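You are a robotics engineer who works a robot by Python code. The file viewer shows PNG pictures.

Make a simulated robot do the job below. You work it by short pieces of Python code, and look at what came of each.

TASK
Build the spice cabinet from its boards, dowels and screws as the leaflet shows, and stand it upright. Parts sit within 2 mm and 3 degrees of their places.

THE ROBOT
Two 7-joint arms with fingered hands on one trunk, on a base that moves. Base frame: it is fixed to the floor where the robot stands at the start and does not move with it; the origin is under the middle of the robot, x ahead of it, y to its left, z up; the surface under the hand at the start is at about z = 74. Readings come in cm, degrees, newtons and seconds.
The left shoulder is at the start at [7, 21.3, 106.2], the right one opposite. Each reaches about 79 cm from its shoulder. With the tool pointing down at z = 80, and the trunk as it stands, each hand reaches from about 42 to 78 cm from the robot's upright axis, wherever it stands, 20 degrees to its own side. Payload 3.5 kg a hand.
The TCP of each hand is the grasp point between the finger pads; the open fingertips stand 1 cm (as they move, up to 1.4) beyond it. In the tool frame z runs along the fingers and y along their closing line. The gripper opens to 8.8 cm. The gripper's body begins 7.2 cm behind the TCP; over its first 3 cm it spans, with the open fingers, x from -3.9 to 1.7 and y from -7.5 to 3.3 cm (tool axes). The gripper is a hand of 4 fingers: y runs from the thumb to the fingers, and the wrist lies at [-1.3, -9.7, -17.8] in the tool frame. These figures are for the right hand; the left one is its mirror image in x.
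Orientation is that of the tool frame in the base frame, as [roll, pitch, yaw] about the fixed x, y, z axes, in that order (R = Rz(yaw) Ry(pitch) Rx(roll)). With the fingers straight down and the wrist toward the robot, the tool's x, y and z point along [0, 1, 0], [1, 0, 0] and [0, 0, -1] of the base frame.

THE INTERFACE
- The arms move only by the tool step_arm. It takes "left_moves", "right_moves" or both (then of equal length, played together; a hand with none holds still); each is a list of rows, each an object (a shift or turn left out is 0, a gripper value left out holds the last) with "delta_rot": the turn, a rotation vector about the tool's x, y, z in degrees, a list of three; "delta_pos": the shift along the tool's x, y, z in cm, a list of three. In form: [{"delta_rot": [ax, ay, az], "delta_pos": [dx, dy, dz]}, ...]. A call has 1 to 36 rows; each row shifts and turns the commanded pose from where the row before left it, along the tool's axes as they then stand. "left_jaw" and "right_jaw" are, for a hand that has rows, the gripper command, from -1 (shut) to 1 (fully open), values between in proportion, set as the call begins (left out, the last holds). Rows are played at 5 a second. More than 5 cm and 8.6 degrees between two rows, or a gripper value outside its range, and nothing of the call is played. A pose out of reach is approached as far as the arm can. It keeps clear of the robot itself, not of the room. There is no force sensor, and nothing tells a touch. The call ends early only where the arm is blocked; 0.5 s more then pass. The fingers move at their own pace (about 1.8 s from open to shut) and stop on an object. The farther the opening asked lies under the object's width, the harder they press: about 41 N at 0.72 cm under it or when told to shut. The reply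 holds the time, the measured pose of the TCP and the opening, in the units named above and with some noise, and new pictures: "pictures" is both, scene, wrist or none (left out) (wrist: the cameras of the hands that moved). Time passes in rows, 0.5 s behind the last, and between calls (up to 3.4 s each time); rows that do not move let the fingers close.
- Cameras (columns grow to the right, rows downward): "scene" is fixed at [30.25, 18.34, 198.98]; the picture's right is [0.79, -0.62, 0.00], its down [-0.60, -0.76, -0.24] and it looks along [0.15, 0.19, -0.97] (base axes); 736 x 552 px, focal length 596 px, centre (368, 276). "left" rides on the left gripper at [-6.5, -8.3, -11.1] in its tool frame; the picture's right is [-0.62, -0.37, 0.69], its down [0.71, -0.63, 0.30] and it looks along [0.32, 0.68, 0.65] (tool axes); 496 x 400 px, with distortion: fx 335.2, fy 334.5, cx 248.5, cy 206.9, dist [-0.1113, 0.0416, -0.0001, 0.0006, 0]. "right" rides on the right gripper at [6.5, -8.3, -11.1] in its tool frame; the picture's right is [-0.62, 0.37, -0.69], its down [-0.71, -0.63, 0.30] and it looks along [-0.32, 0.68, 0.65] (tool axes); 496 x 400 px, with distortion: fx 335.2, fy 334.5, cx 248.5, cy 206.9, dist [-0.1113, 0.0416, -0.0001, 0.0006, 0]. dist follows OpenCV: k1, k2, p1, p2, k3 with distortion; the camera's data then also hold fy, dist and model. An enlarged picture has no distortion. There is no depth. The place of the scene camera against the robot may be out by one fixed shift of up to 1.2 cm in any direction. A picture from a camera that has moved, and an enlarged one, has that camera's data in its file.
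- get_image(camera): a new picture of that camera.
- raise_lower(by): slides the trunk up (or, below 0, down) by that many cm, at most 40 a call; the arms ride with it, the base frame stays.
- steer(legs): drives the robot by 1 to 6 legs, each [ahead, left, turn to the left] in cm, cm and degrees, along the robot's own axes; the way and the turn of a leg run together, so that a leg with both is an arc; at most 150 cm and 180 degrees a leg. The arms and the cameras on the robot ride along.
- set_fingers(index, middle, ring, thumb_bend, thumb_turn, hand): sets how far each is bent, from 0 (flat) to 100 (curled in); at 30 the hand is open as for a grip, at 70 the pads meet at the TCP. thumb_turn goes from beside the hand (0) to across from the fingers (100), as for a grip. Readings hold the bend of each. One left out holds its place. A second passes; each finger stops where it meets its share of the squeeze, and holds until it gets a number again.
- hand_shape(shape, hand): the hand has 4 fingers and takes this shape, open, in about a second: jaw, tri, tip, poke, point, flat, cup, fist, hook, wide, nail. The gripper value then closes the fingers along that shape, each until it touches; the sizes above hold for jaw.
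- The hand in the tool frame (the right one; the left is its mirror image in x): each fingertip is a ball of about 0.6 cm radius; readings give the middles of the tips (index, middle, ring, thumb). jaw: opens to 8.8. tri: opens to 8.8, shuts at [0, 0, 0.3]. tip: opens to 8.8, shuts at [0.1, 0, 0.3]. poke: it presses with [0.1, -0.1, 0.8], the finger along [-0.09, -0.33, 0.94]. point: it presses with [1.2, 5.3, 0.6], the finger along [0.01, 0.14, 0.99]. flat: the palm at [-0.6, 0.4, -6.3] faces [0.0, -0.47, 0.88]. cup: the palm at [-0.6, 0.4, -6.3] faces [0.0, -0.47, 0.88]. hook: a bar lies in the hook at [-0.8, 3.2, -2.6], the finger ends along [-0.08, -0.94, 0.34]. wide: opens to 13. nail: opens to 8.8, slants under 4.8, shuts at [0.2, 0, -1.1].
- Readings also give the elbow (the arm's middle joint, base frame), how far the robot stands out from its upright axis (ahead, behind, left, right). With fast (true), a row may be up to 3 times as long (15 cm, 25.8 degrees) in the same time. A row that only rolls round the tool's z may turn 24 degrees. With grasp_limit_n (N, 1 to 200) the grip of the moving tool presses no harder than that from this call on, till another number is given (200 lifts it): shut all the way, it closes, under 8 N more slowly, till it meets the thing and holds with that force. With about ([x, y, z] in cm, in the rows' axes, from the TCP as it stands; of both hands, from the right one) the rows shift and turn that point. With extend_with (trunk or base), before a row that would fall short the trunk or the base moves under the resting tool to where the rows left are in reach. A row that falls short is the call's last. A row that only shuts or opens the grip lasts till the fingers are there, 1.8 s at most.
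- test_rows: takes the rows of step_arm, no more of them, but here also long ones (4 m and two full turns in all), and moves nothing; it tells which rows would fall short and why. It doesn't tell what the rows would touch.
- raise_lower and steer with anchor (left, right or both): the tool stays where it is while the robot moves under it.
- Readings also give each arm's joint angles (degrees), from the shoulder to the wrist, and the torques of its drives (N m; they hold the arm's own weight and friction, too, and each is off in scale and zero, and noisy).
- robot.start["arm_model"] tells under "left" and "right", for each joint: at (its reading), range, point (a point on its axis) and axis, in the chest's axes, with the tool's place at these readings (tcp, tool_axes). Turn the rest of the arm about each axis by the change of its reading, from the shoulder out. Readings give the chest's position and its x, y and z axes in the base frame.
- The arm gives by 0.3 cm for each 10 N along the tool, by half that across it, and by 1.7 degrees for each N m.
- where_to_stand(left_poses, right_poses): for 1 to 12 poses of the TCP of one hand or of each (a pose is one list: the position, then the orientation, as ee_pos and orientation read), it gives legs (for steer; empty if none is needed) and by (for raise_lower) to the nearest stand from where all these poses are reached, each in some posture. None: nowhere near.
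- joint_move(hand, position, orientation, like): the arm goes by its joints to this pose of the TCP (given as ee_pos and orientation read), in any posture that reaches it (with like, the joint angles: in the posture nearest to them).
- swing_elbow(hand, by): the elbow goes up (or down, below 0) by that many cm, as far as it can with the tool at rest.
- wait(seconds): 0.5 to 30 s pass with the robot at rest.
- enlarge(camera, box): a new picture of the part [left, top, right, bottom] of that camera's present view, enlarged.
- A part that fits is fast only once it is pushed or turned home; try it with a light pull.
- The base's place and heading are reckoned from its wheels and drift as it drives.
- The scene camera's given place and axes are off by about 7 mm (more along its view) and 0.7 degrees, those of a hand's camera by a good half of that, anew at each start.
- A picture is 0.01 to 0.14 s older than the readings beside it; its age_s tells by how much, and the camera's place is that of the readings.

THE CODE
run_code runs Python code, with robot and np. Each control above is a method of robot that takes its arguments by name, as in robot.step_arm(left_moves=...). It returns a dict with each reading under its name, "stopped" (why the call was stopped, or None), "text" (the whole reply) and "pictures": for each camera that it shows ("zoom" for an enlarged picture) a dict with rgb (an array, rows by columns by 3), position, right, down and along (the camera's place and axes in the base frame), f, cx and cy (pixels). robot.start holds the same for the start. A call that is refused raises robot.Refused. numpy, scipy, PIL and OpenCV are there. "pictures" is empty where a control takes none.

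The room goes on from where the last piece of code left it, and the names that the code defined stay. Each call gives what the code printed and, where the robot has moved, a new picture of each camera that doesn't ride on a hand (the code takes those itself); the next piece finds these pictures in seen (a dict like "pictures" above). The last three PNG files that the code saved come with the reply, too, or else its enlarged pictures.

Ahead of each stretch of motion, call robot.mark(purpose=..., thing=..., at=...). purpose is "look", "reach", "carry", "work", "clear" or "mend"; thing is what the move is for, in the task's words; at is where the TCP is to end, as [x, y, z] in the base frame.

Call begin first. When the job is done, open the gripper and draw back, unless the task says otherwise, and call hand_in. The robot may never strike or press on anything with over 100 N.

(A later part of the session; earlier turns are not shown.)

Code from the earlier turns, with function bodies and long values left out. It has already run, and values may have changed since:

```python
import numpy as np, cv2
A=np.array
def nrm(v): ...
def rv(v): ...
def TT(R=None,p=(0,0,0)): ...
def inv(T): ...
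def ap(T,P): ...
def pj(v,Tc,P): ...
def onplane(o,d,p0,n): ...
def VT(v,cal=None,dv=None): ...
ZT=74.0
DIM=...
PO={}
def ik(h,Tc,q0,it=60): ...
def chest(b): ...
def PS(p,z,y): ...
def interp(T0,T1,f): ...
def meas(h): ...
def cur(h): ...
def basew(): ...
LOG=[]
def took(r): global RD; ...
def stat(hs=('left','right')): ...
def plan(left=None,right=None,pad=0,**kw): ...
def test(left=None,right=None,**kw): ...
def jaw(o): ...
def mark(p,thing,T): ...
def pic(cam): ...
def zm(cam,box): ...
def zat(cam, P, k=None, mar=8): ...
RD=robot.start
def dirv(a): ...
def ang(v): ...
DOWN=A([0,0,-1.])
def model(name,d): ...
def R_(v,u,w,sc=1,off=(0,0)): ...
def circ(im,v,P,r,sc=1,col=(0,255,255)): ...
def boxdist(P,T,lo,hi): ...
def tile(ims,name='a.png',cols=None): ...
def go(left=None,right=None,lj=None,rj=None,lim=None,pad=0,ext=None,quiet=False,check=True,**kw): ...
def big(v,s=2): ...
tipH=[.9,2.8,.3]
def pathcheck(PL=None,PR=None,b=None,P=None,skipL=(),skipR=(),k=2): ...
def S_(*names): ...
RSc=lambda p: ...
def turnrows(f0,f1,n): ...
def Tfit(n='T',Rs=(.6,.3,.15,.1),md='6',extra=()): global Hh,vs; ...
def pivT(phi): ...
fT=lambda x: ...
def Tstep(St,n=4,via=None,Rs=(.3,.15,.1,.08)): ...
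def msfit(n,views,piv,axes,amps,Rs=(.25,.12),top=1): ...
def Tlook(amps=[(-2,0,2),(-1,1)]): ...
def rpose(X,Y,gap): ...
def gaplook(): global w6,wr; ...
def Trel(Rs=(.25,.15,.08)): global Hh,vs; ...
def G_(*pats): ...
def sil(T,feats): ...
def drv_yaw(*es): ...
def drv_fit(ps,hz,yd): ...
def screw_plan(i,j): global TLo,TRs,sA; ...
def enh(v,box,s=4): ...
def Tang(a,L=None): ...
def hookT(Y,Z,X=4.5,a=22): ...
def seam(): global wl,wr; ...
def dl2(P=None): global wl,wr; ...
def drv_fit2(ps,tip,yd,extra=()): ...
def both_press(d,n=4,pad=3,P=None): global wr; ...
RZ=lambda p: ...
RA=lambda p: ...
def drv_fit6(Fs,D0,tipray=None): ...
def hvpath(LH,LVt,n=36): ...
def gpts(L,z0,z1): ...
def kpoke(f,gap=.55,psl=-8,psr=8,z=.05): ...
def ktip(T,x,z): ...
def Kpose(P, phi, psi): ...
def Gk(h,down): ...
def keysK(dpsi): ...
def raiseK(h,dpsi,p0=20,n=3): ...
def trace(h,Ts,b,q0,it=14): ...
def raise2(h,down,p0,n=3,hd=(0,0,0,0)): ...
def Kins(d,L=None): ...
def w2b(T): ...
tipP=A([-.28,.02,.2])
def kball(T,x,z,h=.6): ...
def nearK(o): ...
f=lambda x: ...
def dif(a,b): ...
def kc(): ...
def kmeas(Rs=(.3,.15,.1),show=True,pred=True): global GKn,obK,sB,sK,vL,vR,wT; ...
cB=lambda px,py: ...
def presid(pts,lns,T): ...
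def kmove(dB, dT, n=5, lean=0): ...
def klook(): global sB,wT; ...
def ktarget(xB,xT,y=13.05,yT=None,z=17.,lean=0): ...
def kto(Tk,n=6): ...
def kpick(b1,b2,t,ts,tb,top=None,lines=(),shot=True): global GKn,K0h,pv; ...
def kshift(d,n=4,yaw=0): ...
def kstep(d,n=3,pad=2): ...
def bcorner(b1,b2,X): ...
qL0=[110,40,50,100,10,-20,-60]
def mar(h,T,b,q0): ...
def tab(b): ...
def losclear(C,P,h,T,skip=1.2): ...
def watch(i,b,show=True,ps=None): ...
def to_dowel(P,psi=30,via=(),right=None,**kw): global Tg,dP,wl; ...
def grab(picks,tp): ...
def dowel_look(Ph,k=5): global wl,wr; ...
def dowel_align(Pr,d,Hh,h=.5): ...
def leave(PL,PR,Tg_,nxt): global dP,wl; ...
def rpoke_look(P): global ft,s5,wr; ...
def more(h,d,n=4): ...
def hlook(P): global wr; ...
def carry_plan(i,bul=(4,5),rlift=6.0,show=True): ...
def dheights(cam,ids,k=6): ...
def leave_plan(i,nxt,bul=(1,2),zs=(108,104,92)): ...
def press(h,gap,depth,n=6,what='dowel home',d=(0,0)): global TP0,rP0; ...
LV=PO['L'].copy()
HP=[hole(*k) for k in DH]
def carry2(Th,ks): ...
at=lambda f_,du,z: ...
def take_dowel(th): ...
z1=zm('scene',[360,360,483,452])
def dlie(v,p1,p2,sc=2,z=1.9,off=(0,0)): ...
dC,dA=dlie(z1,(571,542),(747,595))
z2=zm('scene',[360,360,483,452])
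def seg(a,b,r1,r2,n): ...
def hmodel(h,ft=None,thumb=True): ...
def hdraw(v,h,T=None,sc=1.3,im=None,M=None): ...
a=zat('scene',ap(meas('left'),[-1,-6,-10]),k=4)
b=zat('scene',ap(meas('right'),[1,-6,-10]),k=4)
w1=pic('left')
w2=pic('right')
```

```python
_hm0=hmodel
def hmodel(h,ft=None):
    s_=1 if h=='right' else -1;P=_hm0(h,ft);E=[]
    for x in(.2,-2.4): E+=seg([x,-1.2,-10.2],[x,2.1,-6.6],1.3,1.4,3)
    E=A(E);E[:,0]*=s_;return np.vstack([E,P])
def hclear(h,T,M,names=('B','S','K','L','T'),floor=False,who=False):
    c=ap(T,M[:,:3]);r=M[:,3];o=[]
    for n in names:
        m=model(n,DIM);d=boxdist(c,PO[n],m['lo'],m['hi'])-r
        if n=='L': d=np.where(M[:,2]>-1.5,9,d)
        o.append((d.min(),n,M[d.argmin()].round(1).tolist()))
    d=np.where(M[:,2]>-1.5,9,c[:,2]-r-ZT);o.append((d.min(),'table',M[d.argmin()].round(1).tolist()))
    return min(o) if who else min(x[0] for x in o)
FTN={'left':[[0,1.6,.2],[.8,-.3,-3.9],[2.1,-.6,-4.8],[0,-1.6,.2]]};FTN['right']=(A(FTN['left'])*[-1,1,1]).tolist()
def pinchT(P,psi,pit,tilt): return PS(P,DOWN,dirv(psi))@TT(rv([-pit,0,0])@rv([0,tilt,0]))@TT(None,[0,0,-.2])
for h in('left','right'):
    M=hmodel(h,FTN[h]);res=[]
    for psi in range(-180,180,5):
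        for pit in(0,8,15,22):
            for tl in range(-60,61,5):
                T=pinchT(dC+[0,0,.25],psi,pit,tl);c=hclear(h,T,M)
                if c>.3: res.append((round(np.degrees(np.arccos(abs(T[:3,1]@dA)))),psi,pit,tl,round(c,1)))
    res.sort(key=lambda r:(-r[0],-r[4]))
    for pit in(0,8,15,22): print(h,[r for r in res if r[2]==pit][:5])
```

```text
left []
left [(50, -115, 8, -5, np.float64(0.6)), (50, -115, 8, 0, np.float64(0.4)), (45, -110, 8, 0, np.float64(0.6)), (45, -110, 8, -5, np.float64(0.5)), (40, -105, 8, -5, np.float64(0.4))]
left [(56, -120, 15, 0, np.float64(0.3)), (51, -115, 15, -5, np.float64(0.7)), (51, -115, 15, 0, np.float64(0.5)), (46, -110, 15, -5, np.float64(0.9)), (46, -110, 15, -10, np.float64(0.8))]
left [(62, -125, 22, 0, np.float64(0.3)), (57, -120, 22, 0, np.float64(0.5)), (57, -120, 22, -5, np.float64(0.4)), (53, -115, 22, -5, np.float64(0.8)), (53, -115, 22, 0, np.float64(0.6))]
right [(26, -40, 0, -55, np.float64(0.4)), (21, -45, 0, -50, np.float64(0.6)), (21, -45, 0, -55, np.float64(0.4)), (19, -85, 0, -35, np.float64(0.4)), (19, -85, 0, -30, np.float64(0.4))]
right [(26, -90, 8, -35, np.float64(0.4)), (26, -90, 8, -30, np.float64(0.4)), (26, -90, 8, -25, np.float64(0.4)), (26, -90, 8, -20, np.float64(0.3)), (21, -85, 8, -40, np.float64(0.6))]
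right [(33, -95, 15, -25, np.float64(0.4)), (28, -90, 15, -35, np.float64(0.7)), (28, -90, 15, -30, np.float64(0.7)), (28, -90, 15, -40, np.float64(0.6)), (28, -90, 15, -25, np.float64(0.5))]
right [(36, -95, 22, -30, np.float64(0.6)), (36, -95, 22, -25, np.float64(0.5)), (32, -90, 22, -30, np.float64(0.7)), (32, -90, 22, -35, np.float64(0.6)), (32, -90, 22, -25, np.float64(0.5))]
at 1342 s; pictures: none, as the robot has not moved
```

```python
S_('hmodel','hclear','hdraw','pinchT','dlie','go','plan','traj','pokepose','hookpose','press','more','stat','grip','jaw','zm','pic','tiles','mark')
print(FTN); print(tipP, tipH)
stat()
v=pic('scene'); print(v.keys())
```

```text
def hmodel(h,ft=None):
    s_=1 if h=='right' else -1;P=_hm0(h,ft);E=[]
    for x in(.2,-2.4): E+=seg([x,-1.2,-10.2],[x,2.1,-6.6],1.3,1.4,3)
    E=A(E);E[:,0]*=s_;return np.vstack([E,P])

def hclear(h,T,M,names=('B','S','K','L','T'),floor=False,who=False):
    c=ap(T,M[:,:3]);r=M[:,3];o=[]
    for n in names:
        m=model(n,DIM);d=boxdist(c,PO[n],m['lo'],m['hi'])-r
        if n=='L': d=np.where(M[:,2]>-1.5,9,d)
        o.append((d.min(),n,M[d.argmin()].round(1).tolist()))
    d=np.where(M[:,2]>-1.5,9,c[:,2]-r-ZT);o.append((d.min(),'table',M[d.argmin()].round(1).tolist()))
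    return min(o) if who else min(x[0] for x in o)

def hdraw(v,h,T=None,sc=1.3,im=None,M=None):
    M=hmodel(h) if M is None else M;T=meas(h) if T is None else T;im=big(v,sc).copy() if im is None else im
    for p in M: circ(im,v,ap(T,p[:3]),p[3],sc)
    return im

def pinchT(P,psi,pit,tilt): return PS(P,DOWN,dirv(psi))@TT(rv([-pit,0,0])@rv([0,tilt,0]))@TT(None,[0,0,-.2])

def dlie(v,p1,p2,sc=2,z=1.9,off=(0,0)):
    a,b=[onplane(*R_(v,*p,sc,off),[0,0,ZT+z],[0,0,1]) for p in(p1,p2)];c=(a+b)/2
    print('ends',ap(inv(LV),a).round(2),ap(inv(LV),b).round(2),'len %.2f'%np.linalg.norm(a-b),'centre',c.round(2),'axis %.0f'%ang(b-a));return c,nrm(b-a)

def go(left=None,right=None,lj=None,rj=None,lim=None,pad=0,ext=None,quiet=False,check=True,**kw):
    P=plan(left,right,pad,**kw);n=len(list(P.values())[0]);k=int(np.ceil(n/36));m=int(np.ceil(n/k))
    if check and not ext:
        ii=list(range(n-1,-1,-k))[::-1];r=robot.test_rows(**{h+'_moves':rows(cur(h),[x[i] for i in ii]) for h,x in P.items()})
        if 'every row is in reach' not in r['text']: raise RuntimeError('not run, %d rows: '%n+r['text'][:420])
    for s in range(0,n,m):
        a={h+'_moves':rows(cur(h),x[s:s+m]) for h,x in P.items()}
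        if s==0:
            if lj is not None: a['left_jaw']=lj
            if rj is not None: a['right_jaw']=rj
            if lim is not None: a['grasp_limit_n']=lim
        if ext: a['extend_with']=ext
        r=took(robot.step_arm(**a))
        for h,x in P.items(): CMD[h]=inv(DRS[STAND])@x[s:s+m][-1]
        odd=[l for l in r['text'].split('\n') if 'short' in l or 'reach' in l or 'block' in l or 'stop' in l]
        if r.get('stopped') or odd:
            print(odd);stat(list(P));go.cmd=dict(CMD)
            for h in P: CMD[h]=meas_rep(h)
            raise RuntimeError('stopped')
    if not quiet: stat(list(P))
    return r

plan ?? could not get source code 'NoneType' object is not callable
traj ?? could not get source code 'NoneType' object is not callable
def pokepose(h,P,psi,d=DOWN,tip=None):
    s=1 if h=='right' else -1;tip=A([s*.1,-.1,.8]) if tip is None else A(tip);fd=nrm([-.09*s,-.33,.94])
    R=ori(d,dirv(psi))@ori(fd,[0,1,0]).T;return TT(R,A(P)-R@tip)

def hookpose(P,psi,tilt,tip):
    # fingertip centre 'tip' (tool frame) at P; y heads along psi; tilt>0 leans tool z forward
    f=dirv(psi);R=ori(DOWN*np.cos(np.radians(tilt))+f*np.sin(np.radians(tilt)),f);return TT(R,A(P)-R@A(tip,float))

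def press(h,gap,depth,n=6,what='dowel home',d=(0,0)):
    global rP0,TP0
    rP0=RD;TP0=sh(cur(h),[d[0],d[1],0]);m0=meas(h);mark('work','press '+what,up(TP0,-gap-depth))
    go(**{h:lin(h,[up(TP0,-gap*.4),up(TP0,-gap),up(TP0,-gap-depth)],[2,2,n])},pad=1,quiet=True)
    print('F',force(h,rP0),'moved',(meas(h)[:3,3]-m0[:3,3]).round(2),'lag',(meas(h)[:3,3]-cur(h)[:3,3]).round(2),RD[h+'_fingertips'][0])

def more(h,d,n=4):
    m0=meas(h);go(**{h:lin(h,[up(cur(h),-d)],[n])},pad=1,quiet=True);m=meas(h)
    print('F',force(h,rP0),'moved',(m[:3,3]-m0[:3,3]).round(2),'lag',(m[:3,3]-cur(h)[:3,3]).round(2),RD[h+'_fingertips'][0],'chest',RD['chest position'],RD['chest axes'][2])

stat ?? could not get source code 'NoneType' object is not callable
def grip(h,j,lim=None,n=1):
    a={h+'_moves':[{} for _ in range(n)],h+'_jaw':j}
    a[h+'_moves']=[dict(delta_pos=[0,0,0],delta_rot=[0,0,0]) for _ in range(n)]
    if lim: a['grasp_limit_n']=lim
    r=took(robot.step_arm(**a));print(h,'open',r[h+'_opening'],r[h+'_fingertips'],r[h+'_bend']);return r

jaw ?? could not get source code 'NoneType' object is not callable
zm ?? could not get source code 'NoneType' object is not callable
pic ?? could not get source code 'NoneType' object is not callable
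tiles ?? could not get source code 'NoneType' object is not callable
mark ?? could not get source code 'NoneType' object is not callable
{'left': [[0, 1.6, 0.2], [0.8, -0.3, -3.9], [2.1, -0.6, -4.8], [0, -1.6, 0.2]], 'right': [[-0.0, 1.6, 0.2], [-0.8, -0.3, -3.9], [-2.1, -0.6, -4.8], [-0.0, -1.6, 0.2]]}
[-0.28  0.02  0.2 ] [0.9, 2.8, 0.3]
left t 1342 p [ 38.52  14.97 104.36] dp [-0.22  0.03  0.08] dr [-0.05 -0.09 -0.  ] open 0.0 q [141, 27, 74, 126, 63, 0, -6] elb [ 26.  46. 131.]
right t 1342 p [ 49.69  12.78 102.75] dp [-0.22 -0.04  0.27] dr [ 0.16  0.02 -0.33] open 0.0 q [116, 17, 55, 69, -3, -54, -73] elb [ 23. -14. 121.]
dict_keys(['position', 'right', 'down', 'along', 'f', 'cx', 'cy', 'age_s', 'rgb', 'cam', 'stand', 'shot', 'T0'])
at 1342 s; pictures: none, as the robot has not moved
```

```python
from PIL import Image
v=pic('scene'); Image.fromarray(big(v,1.5)).save('a.png')
z=zm('scene',[330,330,513,468]); Image.fromarray(big(z,1.5)).save('b.png')
import inspect
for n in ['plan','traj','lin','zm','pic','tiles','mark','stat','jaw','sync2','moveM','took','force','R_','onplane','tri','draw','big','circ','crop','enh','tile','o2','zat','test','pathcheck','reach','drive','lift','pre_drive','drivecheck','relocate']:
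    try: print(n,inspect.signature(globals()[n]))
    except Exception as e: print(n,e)
S_('_hm0','dowel_look','dowel_meas','dowel_align','dowel_push','take_dowel','carry2','watch','mar','rpoke_look','hlook','dheights')
print(LV.round(3)); print({k:(v_[:3,3].round(1).tolist()) for k,v_ in PO.items()}); print(HP)
```

```text
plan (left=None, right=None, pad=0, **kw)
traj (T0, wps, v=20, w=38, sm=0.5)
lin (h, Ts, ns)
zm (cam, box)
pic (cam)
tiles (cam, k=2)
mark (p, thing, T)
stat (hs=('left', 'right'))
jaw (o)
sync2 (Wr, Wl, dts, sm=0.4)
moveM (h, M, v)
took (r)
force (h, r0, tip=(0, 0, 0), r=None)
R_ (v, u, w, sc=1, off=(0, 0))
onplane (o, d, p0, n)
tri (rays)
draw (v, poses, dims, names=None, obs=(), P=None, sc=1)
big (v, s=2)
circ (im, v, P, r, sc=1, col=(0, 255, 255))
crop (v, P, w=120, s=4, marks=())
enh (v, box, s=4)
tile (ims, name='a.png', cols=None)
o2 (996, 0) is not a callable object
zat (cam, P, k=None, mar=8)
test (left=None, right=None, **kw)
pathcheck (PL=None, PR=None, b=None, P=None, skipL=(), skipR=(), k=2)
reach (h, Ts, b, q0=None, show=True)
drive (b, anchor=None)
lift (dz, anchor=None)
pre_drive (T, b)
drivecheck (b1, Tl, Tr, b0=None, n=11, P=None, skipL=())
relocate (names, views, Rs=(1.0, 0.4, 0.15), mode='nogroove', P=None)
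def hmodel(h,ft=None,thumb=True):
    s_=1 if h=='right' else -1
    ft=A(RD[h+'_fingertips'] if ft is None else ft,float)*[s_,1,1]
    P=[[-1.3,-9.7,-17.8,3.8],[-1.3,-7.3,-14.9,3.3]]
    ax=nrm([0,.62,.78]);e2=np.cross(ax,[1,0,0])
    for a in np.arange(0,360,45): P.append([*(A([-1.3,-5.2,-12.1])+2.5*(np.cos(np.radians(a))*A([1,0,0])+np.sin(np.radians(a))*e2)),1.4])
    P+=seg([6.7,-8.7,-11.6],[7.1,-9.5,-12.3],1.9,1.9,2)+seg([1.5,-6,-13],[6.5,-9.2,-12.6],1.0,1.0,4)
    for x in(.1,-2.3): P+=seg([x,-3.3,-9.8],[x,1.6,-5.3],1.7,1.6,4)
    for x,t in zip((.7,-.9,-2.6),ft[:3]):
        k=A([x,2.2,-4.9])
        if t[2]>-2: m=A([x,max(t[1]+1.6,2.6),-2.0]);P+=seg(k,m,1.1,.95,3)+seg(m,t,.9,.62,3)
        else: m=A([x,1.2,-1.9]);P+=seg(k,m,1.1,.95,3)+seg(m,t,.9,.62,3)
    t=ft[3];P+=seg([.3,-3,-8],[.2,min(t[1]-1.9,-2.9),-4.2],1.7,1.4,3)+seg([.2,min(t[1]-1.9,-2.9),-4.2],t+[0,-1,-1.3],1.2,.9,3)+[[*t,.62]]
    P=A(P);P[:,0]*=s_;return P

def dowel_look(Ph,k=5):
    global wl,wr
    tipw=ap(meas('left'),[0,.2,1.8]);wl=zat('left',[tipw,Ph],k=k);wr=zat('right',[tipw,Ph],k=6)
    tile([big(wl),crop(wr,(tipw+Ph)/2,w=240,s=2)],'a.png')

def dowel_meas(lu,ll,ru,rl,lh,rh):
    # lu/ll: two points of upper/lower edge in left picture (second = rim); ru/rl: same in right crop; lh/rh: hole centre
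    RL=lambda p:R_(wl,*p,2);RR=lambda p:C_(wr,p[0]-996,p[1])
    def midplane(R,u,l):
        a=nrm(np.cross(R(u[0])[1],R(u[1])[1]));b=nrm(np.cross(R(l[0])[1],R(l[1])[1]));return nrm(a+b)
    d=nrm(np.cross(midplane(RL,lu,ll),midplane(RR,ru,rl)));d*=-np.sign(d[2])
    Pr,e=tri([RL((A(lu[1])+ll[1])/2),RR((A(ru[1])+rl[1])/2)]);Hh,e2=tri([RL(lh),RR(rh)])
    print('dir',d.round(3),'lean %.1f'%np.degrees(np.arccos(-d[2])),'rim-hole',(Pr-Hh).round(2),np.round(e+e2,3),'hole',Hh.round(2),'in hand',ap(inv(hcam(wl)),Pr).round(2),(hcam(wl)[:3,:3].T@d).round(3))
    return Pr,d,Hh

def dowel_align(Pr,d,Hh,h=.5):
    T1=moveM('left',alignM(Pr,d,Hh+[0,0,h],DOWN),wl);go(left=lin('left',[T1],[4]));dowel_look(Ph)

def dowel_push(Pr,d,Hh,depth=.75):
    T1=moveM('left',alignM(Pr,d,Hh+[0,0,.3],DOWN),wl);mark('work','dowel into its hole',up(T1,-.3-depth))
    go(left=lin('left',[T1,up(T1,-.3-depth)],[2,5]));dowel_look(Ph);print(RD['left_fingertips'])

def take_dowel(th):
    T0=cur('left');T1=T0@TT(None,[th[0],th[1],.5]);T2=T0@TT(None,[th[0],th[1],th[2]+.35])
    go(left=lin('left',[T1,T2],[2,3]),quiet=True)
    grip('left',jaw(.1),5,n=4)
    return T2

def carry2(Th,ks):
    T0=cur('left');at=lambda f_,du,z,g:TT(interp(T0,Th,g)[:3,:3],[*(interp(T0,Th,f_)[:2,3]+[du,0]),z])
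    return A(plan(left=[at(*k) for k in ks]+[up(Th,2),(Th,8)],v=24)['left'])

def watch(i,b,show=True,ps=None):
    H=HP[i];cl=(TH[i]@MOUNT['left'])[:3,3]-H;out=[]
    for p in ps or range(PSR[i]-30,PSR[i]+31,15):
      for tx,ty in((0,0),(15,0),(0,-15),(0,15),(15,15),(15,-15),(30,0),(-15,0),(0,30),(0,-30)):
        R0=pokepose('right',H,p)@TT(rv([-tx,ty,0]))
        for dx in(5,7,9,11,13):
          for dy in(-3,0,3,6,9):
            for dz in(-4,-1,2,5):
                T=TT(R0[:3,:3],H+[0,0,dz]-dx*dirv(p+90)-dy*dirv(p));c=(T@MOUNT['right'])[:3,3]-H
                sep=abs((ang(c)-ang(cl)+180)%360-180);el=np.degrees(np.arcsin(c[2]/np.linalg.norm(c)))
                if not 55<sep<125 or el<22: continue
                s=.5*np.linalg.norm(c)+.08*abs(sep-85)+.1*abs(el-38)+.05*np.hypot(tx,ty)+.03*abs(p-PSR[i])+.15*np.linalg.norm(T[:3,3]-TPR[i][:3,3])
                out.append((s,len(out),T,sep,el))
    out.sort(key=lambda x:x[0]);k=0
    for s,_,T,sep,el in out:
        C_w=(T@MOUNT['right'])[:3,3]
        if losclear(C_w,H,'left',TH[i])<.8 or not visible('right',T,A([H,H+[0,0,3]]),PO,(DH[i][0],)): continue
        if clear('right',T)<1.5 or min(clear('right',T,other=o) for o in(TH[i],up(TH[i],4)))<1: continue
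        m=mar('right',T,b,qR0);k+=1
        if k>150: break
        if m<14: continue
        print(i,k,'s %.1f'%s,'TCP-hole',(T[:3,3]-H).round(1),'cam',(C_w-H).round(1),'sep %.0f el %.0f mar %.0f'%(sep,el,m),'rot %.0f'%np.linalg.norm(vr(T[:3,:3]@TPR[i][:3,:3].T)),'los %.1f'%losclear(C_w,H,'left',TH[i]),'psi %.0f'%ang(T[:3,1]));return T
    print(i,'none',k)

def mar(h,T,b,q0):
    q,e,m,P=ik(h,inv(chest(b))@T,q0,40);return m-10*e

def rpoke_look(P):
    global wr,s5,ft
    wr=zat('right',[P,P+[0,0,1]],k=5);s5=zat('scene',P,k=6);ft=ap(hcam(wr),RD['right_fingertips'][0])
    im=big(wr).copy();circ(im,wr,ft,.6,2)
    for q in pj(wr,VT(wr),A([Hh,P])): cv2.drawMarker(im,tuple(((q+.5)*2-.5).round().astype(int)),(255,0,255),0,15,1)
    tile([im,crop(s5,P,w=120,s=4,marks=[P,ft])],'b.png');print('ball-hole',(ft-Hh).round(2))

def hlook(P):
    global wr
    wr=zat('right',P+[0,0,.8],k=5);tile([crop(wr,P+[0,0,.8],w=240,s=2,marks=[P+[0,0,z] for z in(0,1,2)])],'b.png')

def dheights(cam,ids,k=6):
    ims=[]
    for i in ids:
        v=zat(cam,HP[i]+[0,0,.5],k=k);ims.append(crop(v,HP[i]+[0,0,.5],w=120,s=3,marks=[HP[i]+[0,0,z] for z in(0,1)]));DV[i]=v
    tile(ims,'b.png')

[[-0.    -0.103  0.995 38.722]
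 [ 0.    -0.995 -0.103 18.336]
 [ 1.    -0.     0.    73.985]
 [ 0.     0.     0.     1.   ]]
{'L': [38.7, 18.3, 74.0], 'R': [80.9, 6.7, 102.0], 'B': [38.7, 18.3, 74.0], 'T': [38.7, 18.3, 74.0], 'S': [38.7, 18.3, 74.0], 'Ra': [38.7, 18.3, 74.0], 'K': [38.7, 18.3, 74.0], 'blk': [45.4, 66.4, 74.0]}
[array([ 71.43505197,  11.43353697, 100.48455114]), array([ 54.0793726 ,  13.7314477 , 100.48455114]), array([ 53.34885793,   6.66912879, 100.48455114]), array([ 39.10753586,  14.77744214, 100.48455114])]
at 1342 s; pictures: a.png, b.png
```

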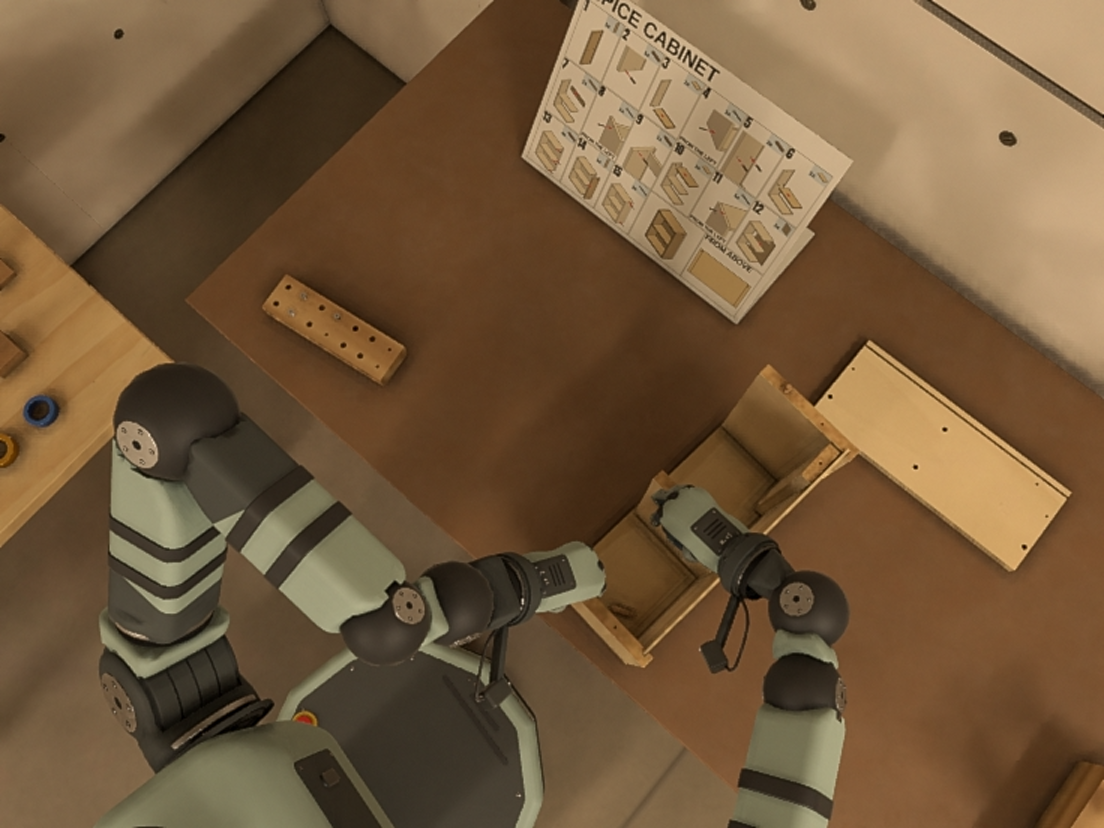

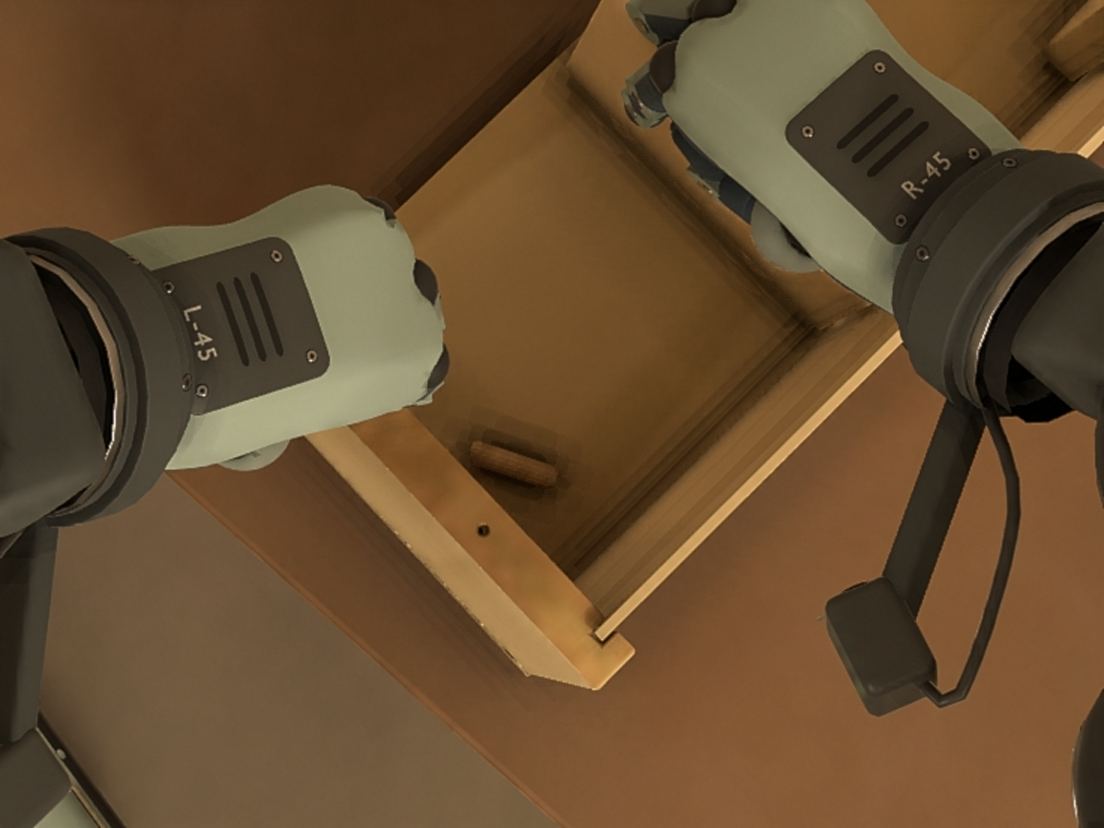

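```python
vr_=pic('right'); vl_=pic('left'); tile([big(vr_,1.3),big(vl_,1.3)],'a.png')
print(basew(), qL0)
ftn=[[-.2,1.8,-.4],[0.8,-0.3,-3.9],[2.1,-0.6,-4.8],[-.2,-1.8,-.4]]
Mn=hmodel('left',ftn)
def pT(P,psi,pit,tilt,zt=-.4): return PS(P,DOWN,dirv(psi))@TT(rv([-pit,0,0])@rv([0,tilt,0]))@TT(None,[.2,0,-zt])
Pc=A([dC[0],dC[1],ZT+1.5+.6])
for pit in (0,4,8):
  for tilt in (-15,-10,-5,0,5,10):
    print(pit,tilt,' '.join('%d:%.1f%s'%(p,*hclear('left',pT(Pc,p,pit,tilt),Mn,who=True)[:2]) for p in range(-135,-99,5)))
```

```text
[ -4.47574882  19.1213501  -11.00394161 109.99      ] [110, 40, 50, 100, 10, -20, -60]
0 -15 -135:-3.8S -130:-3.6S -125:-3.1S -120:-2.6S -115:-2.0S -110:-1.4S -105:-0.9B -100:-1.7B
0 -10 -135:-2.8S -130:-2.4S -125:-1.9S -120:-1.3S -115:-0.6S -110:-0.9B -105:-1.4B -100:-1.7B
0 -5 -135:-1.7S -130:-1.2S -125:-0.6K -120:-0.5K -115:-0.5B -110:-0.9B -105:-1.2B -100:-1.4B
0 0 -135:-0.6B -130:-0.5K -125:-0.4K -120:-0.2K -115:-0.3B -110:-0.6B -105:-1.0B -100:-1.0B
0 5 -135:-0.7B -130:-0.5B -125:-0.2B -120:-0.0K -115:-0.2B -110:-0.5B -105:-1.0B -100:-1.0B
0 10 -135:-0.8B -130:-0.6B -125:-0.4B -120:-0.3B -115:-0.6B -110:-1.0B -105:-1.0B -100:-1.5B
4 -15 -135:-3.8S -130:-3.8S -125:-3.7S -120:-3.1S -115:-2.4S -110:-1.5S -105:-0.5S -100:-0.9B
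4 -10 -135:-3.6S -130:-3.0S -125:-2.4S -120:-1.8S -115:-1.0S -110:-0.1B -105:-0.6B -100:-0.8B
4 -5 -135:-2.4S -130:-1.8S -125:-1.1S -120:-0.4S -115:0.1K -110:-0.1B -105:-0.4B -100:-0.7B
4 0 -135:-1.3S -130:-0.6S -125:-0.1B -120:0.2K -115:0.3K -110:0.1B -105:-0.2B -100:-0.5B
4 5 -135:-0.6B -130:-0.4B -125:-0.2B -120:0.0B -115:0.3K -110:-0.1B -105:-0.8B -100:-1.0B
4 10 -135:-0.7B -130:-0.5B -125:-0.3B -120:-0.1B -115:-0.2B -110:-0.9B -105:-1.0B -100:-1.1B
8 -15 -135:-3.8S -130:-3.8S -125:-3.8S -120:-3.5S -115:-2.3S -110:-1.2S -105:-0.0S -100:-0.1B
8 -10 -135:-3.8S -130:-3.6S -125:-3.0S -120:-2.0S -115:-0.9S -110:0.2S -105:0.1K -100:-0.1B
8 -5 -135:-3.1S -130:-2.4S -125:-1.6S -120:-0.5S -115:0.3K -110:0.2K -105:0.1K -100:-0.0B
8 0 -135:-2.0S -130:-1.1S -125:-0.1S -120:0.2B -115:0.4K -110:0.3K -105:0.2K -100:-0.4B
8 5 -135:-0.6S -130:-0.3B -125:-0.1B -120:0.1B -115:0.3B -110:0.3K -105:-0.5B -100:-0.8B
8 10 -135:-0.6B -130:-0.4B -125:-0.2B -120:-0.0B -115:0.1B -110:-0.1B -105:-0.4B -100:-1.0B
at 1342 s; pictures: a.png
```

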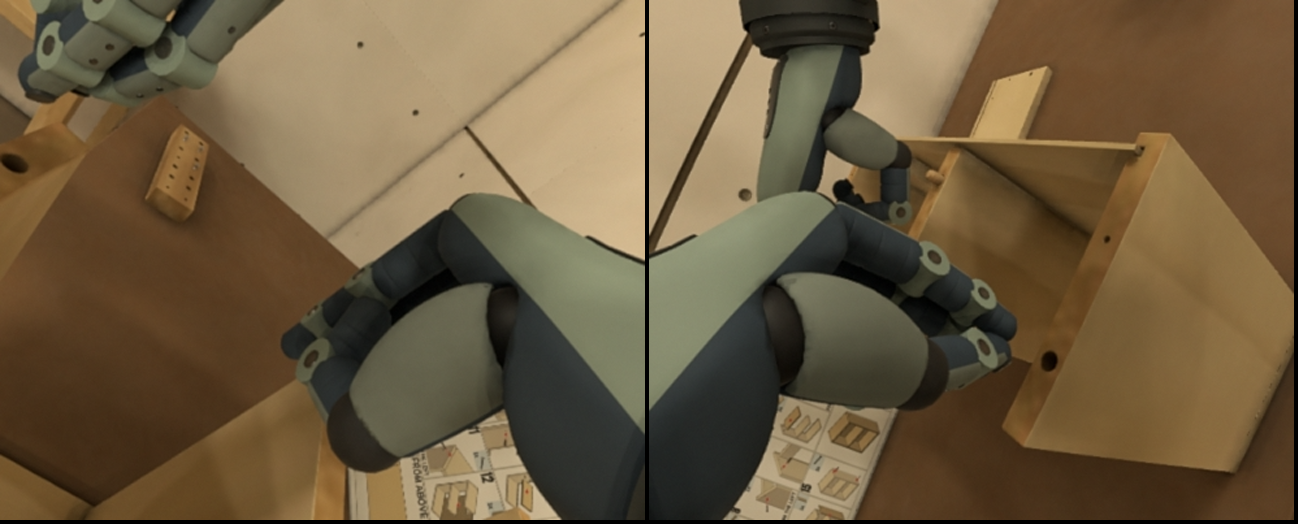

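```python
b=basew()
qn=RD['left_joints'] if 'left_joints' in RD else None
print([k for k in RD.keys()])
for p in (-100,-115,-130,-145):
    T=pT(Pc,p,3,0); q,e,m,P_=ik('left',inv(chest(b))@T,qL0,80); print('pick',p,np.round(q),'e %.2f m %.0f'%(e,m))
    for ch in (100,104):
        b2=b.copy();b2[3]=ch;q,e,m,P_=ik('left',inv(chest(b2))@T,qL0,80); print('    chest',ch,np.round(q),'e %.2f m %.0f'%(e,m))
H3=HP[3]
for s in (1,-1):
    for zh in (40,20,0,-20,-40,-60,-80,-100):
        z_=dirv(zh);x_=A([0,0,-1.])*s;R_0=np.column_stack([x_,np.cross(z_,x_),z_]);T=TT(R_0,H3+[0,0,1.5])
        best=None
        for q0 in (qL0,[141,27,74,126,63,0,-6],[110,40,50,100,90,0,0],[110,40,50,100,-90,0,0],[90,20,20,90,0,0,0]):
            q,e,m,P_=ik('left',inv(chest(b))@T,q0,80)
            if best is None or m-10*e>best[0]: best=(m-10*e,q,e,m)
        print('+x down' if s>0 else '-x down',zh,np.round(best[1]),'e %.2f m %.0f'%best[2:])
print([j['range'] for j in robot.start['arm_model']['left']['joints']] if 'joints' in robot.start['arm_model']['left'] else robot.start['arm_model']['left'])
```

```text
['stopped', 'text', 'time_s', 'left_ee_pos', 'left_orientation', 'left_opening', 'left_shape', 'left_bend', 'left_fingertips', 'left_joint angles', 'left_joint torques', 'left_elbow', 'right_ee_pos', 'right_orientation', 'right_opening', 'right_shape', 'right_bend', 'right_fingertips', 'right_joint angles', 'right_joint torques', 'right_elbow', 'trunk travel left (down, up)', 'robot x, y, heading', 'stands out', 'chest position', 'chest axes', 'pictures']
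pick -100 [101.  14.  41.  87.   2. -19. -94.] e 0.00 m 37
    chest 100 [112.  20.  49.  95.  12. -24. -90.] e 0.00 m 43
    chest 104 [108.  18.  45.  93.   8. -22. -91.] e 0.00 m 41
pick -115 [ 101.    9.   36.   79.   -3.  -34. -101.] e 0.00 m 32
    chest 100 [114.  14.  41.  87.   3. -39. -96.] e 0.00 m 37
    chest 104 [109.  12.  38.  84.   0. -36. -98.] e 0.00 m 35
pick -130 [  99.    3.   32.   69.   -8.  -48. -107.] e 0.00 m 26
    chest 100 [ 113.    7.   35.   78.   -6.  -53. -101.] e 0.00 m 30
    chest 104 [ 108.    6.   34.   75.   -7.  -50. -104.] e 0.00 m 29
pick -145 [  96.   -3.   27.   58.  -14.  -62. -111.] e 0.00 m 20
    chest 100 [ 111.    1.   31.   68.  -14.  -65. -106.] e 0.00 m 24
    chest 104 [ 105.   -0.   29.   65.  -14.  -63. -108.] e 0.00 m 23
+x down 40 [ 119.  -21.   -1.   60.  -60. -113.  -67.] e 21.85 m 2
+x down 20 [   6.  -21.  139.   89.  -82.  -44. -126.] e 15.30 m 2
+x down 0 [   1.  -21.  124.  106.  -82.  -27. -138.] e 7.97 m 2
+x down -20 [   1.  -21.  117.  124.  -82.   -8. -147.] e 1.72 m 2
+x down -40 [  -2.  -14.  120.  140.  -72.   15. -150.] e 0.00 m 4
+x down -60 [ 91.  36.  76. 142.  44. 104.  52.] e 3.81 m 2
+x down -80 [ 74.  55.  65. 142. -56.  41. -52.] e 2.18 m 2
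+x down -100 [116.  49.  23. 134. -52.  15. -16.] e 0.00 m 10
-x down 40 [  8. -21. 115. 124. -82.   6.  30.] e 2.12 m 2
-x down 20 [  4. -16. 117. 140. -73.  28.  27.] e 0.00 m 4
-x down 0 [  92.   32.   86.  142.   56.   92. -121.] e 4.93 m 2
-x down -20 [136.  -9.  30. 142.  70. 109. -37.] e 4.20 m 2
-x down -40 [ 61.  68. 105. 138.  -1.   3. 164.] e 0.00 m 6
-x down -60 [ 55.  63. 120. 124.  14. -28. 165.] e 0.00 m 7
-x down -80 [ 60.  53. 123. 105.  34. -54. 155.] e 0.00 m 17
-x down -100 [ 81.  39. 103.  81.  59. -81. 127.] e 0.00 m 25
{'at': [167.08, -1.03, -70.8, 118.72, -54.38, -26.61, -29.37], 'range': [[-66.0, 170.0], [-23.0, 147.0], [-147.0, 147.0], [2.0, 144.0], [-84.0, 84.0], [-115.0, 115.0], [-172.0, 172.0]], 'point': [[6.79, 14.38, 0.05], [6.79, 21.12, 0.06], [8.75, 20.95, 8.69], [14.26, 23.28, 28.67], [19.22, 43.1, 19.62], [25.38, 44.7, 16.18], [28.7, 44.71, 11.8]], 'axis': [[0.0, -1.0, -0.0015], [-0.9751, -0.0003, 0.2216], [-0.2215, 0.0195, -0.975], [-0.9196, 0.3285, 0.2155], [0.3502, 0.4367, 0.8287], [0.3908, -0.8721, 0.2944], [-0.6042, -0.0017, 0.7968]], 'slides': [False, False, False, False, False, False, False], 'tcp': [35.12, 43.48, -1.58], 'tool_axes': [[0.0, 1.0, 0.0022], [1.0, 0.0, 0.003], [0.003, 0.0022, -1.0]]}
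at 1342 s; pictures: none, as the robot has not moved
```

```python
T0=cur('left')
Ta=pT(A([43.5,21.5,80.5]),-108,6,0)
W1=TT(interp(T0,Ta,.25)[:3,:3],[38.5,23.5,104.5]); W2=TT(interp(T0,Ta,.7)[:3,:3],[41.5,27,92])
PL=A(plan(left=[W1,W2,Ta],v=20)['left'])
ftw=[[-.4,4.9,.2],[0.8,-0.3,-3.9],[2.1,-0.6,-4.8],[0,-5,.1]]
Mw=hmodel('left',ftw); M4=hmodel('left',[[-.3,2.6,.1],[0.8,-0.3,-3.9],[2.1,-0.6,-4.8],[-.1,-2.6,.1]])
print(len(PL),[round(hclear('left',T,Mw if i<5 else M4,names=('B','S','K','L','T')),1) for i,T in enumerate(PL)])
print(pathcheck(PL=PL))
print(test(left=[W1,W2,Ta]))
```

```text
14 [np.float64(4.4), np.float64(4.2), np.float64(3.8), np.float64(3.0), np.float64(2.1), np.float64(2.3), np.float64(2.5), np.float64(3.1), np.float64(3.1), np.float64(2.5), np.float64(1.4), np.float64(0.6), np.float64(0.6), np.float64(0.6)]
margin L [17, 13, 13, 18, 27, 38, 48, 50]
margin R [40, 40, 40, 40, 40, 40, 40, 40]
world L [4, 4, 2, 2, 2, 1, 1, 1]
world R [2, 2, 2, 2, 2, 2, 2, 2]
pair [4, 5, 6, 7, 9, 11, 10, 9]
None
14 rows: every row is in reach
left fingertips at the last pose, as now bent (base frame): [[38.1, 27.9, 79.9], [39.7, 28.1, 80.0], [41.2, 28.8, 85.5], [39.0, 28.3, 80.0]]
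{'stopped': None, 'text': 'every row is in reach\nleft fingertips at the last pose, as now bent (base frame): [[38.1, 27.9, 79.9], [39.7, 28.1, 80.0], [41.2, 28.8, 85.5], [39.0, 28.3, 80.0]]', 'every row is in reach': '', 'left fingertips at the last pose, as now bent (base frame)': [[38.1, 27.9, 79.9], [39.7, 28.1, 80.0], [41.2, 28.8, 85.5], [39.0, 28.3, 80.0]], 'pictures': {}}
at 1342 s; pictures: scene
```

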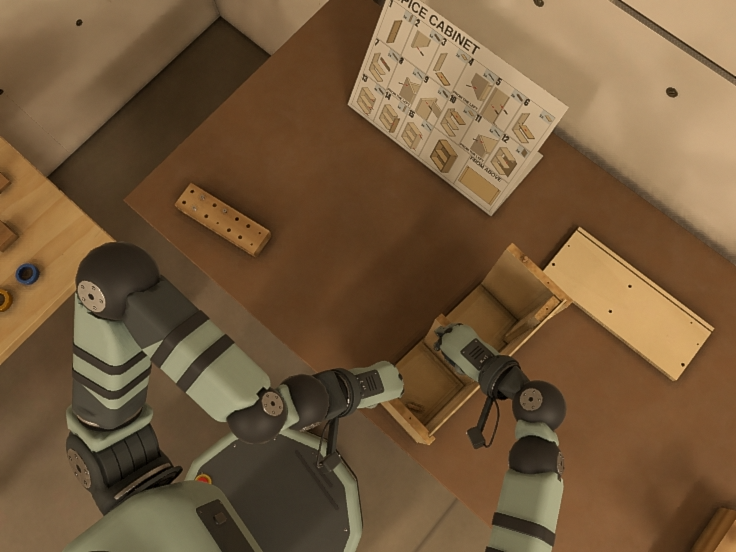

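```python
Ta=pT(A([45.2,19.5,79.5]),-110,6,0)
W2=TT(interp(T0,Ta,.7)[:3,:3],[42.5,27,92])
PL=A(plan(left=[W1,W2,Ta],v=20)['left'])
cl=[round(float(hclear('left',T,Mw if i<5 else M4,names=('B','S','K','L','T'))),1) for i,T in enumerate(PL)];print(cl)
assert min(cl)>1.2
mark('mend','fallen dowel',Ta)
r=took(robot.hand_shape(shape='nail',hand='left')); print(r['left_fingertips'],r['left_bend'],r['left_opening'])
go(left=[W1,W2,Ta],v=20,lj=jaw(4.0),lim=5,pad=1)
print(RD['left_fingertips'],RD['left_bend'],RD['left_opening'])
vl_=pic('left'); s_=zm('scene',[330,290,513,428])
tile([hdraw(vl_,'left',sc=2),big(s_,1.3)],'a.png'); Image.fromarray(big(vl_,2.4)).save('b.png')
```

```text
[4.3, 4.1, 3.8, 2.9, 2.0, 2.3, 2.8, 3.4, 3.2, 2.4, 1.7, 2.0, 2.3, 2.4]
[[-0.1, 4.83, 0.18], [0.68, -0.33, -3.95], [2.07, -0.58, -4.65], [-0.01, -4.73, 0.27]] [31.0, 92.0, 96.0, 32.0, 98.0] 8.44
left t 1346 p [45.24 19.49 79.07] dp [-0.14  0.1  -0.03] dr [ 0.06 -0.13 -0.  ] open 4.04 q [98, 34, 55, 86, 24, -37, -122] elb [ 35.  48. 112.]
[[-0.13, 2.56, -1.05], [0.77, -0.26, -3.89], [2.1, -0.61, -4.57], [0.12, -2.58, -1.27]] [60.0, 93.0, 95.0, 39.0, 100.0] 4.04
Traceback (most recent call last):
  File "code700", line 11, in <module>
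    tile([hdraw(vl_,'left',sc=2),big(s_,1.3)],'a.png'); Image.fromarray(big(vl_,2.4)).save('b.png')
          ~~~~~^^^^^^^^^^^^^^^^^
  File "code693", line 19, in hdraw
    for p in M: circ(im,v,ap(T,p[:3]),p[3],sc)
                ~~~~^^^^^^^^^^^^^^^^^^^^^^^^^^
  File "code28", line 9, in circ
    cv2.circle(im,tuple((((q+.5)*sc-.5)*8).round().astype(int)),int(8*sc*r*v['f']/zz),col,1,cv2.LINE_AA,3)
    ~~~~~~~~~~^^^^^^^^^^^^^^^^^^^^^^^^^^^^^^^^^^^^^^^^^^^^^^^^^^^^^^^^^^^^^^^^^^^^^^^^^^^^^^^^^^^^^^^^^^^^
cv2.error: OpenCV(4.12.0) /io/opencv/modules/imgproc/src/drawing.cpp:1912: error: (-215:Assertion failed) radius >= 0 && thickness <= MAX_THICKNESS && 0 <= shift && shift <= XY_SHIFT in function 'circle'
at 1346 s; pictures: scene, 3987_zoom.png
```

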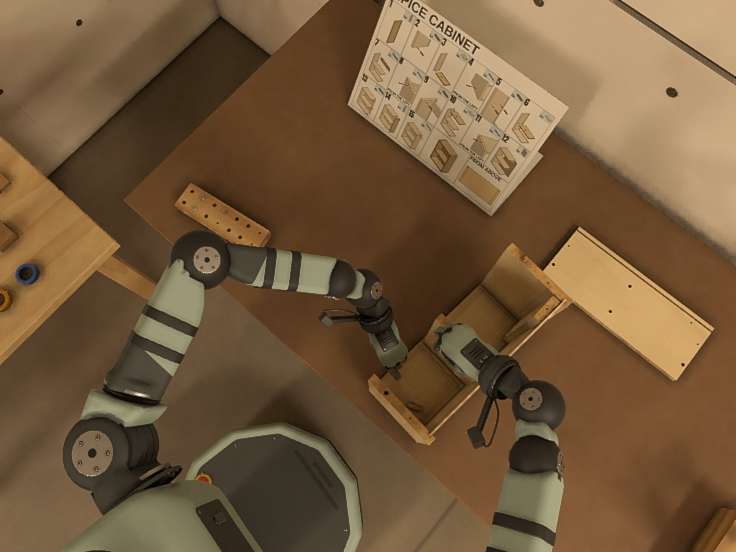

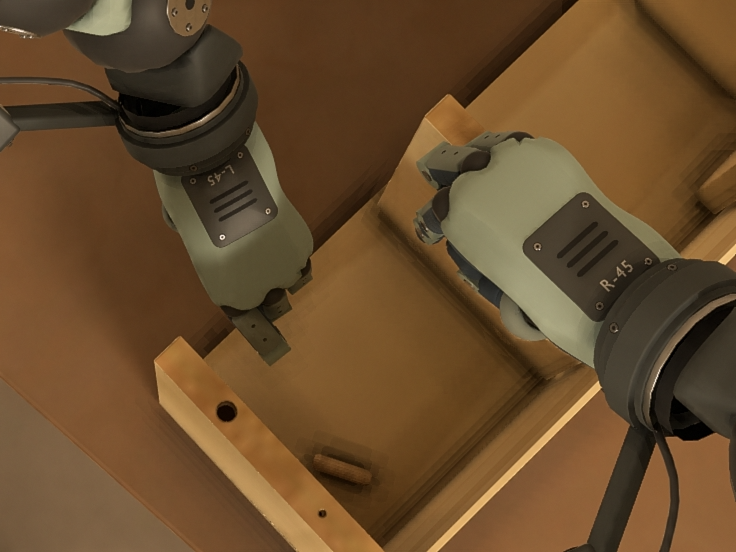

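```python
Image.fromarray(big(vl_,2.4)).save('b.png')
wl=zat('left',[ap(meas('left'),[0,2.6,-1]),ap(meas('left'),[0,-2.6,-1]),dC],k=2.2)
Image.fromarray(big(wl,2.4)).save('a.png')
S_('seg','boxdist')
print(pj(wl,VT(wl),A([dC-1.5*dA,dC+1.5*dA]))*2.4)
```

```text
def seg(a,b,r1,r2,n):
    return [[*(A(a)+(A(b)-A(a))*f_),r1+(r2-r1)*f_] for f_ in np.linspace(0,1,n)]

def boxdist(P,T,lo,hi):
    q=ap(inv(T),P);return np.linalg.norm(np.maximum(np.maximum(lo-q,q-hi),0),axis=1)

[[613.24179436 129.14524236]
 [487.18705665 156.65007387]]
at 1346 s; pictures: b.png, a.png
```

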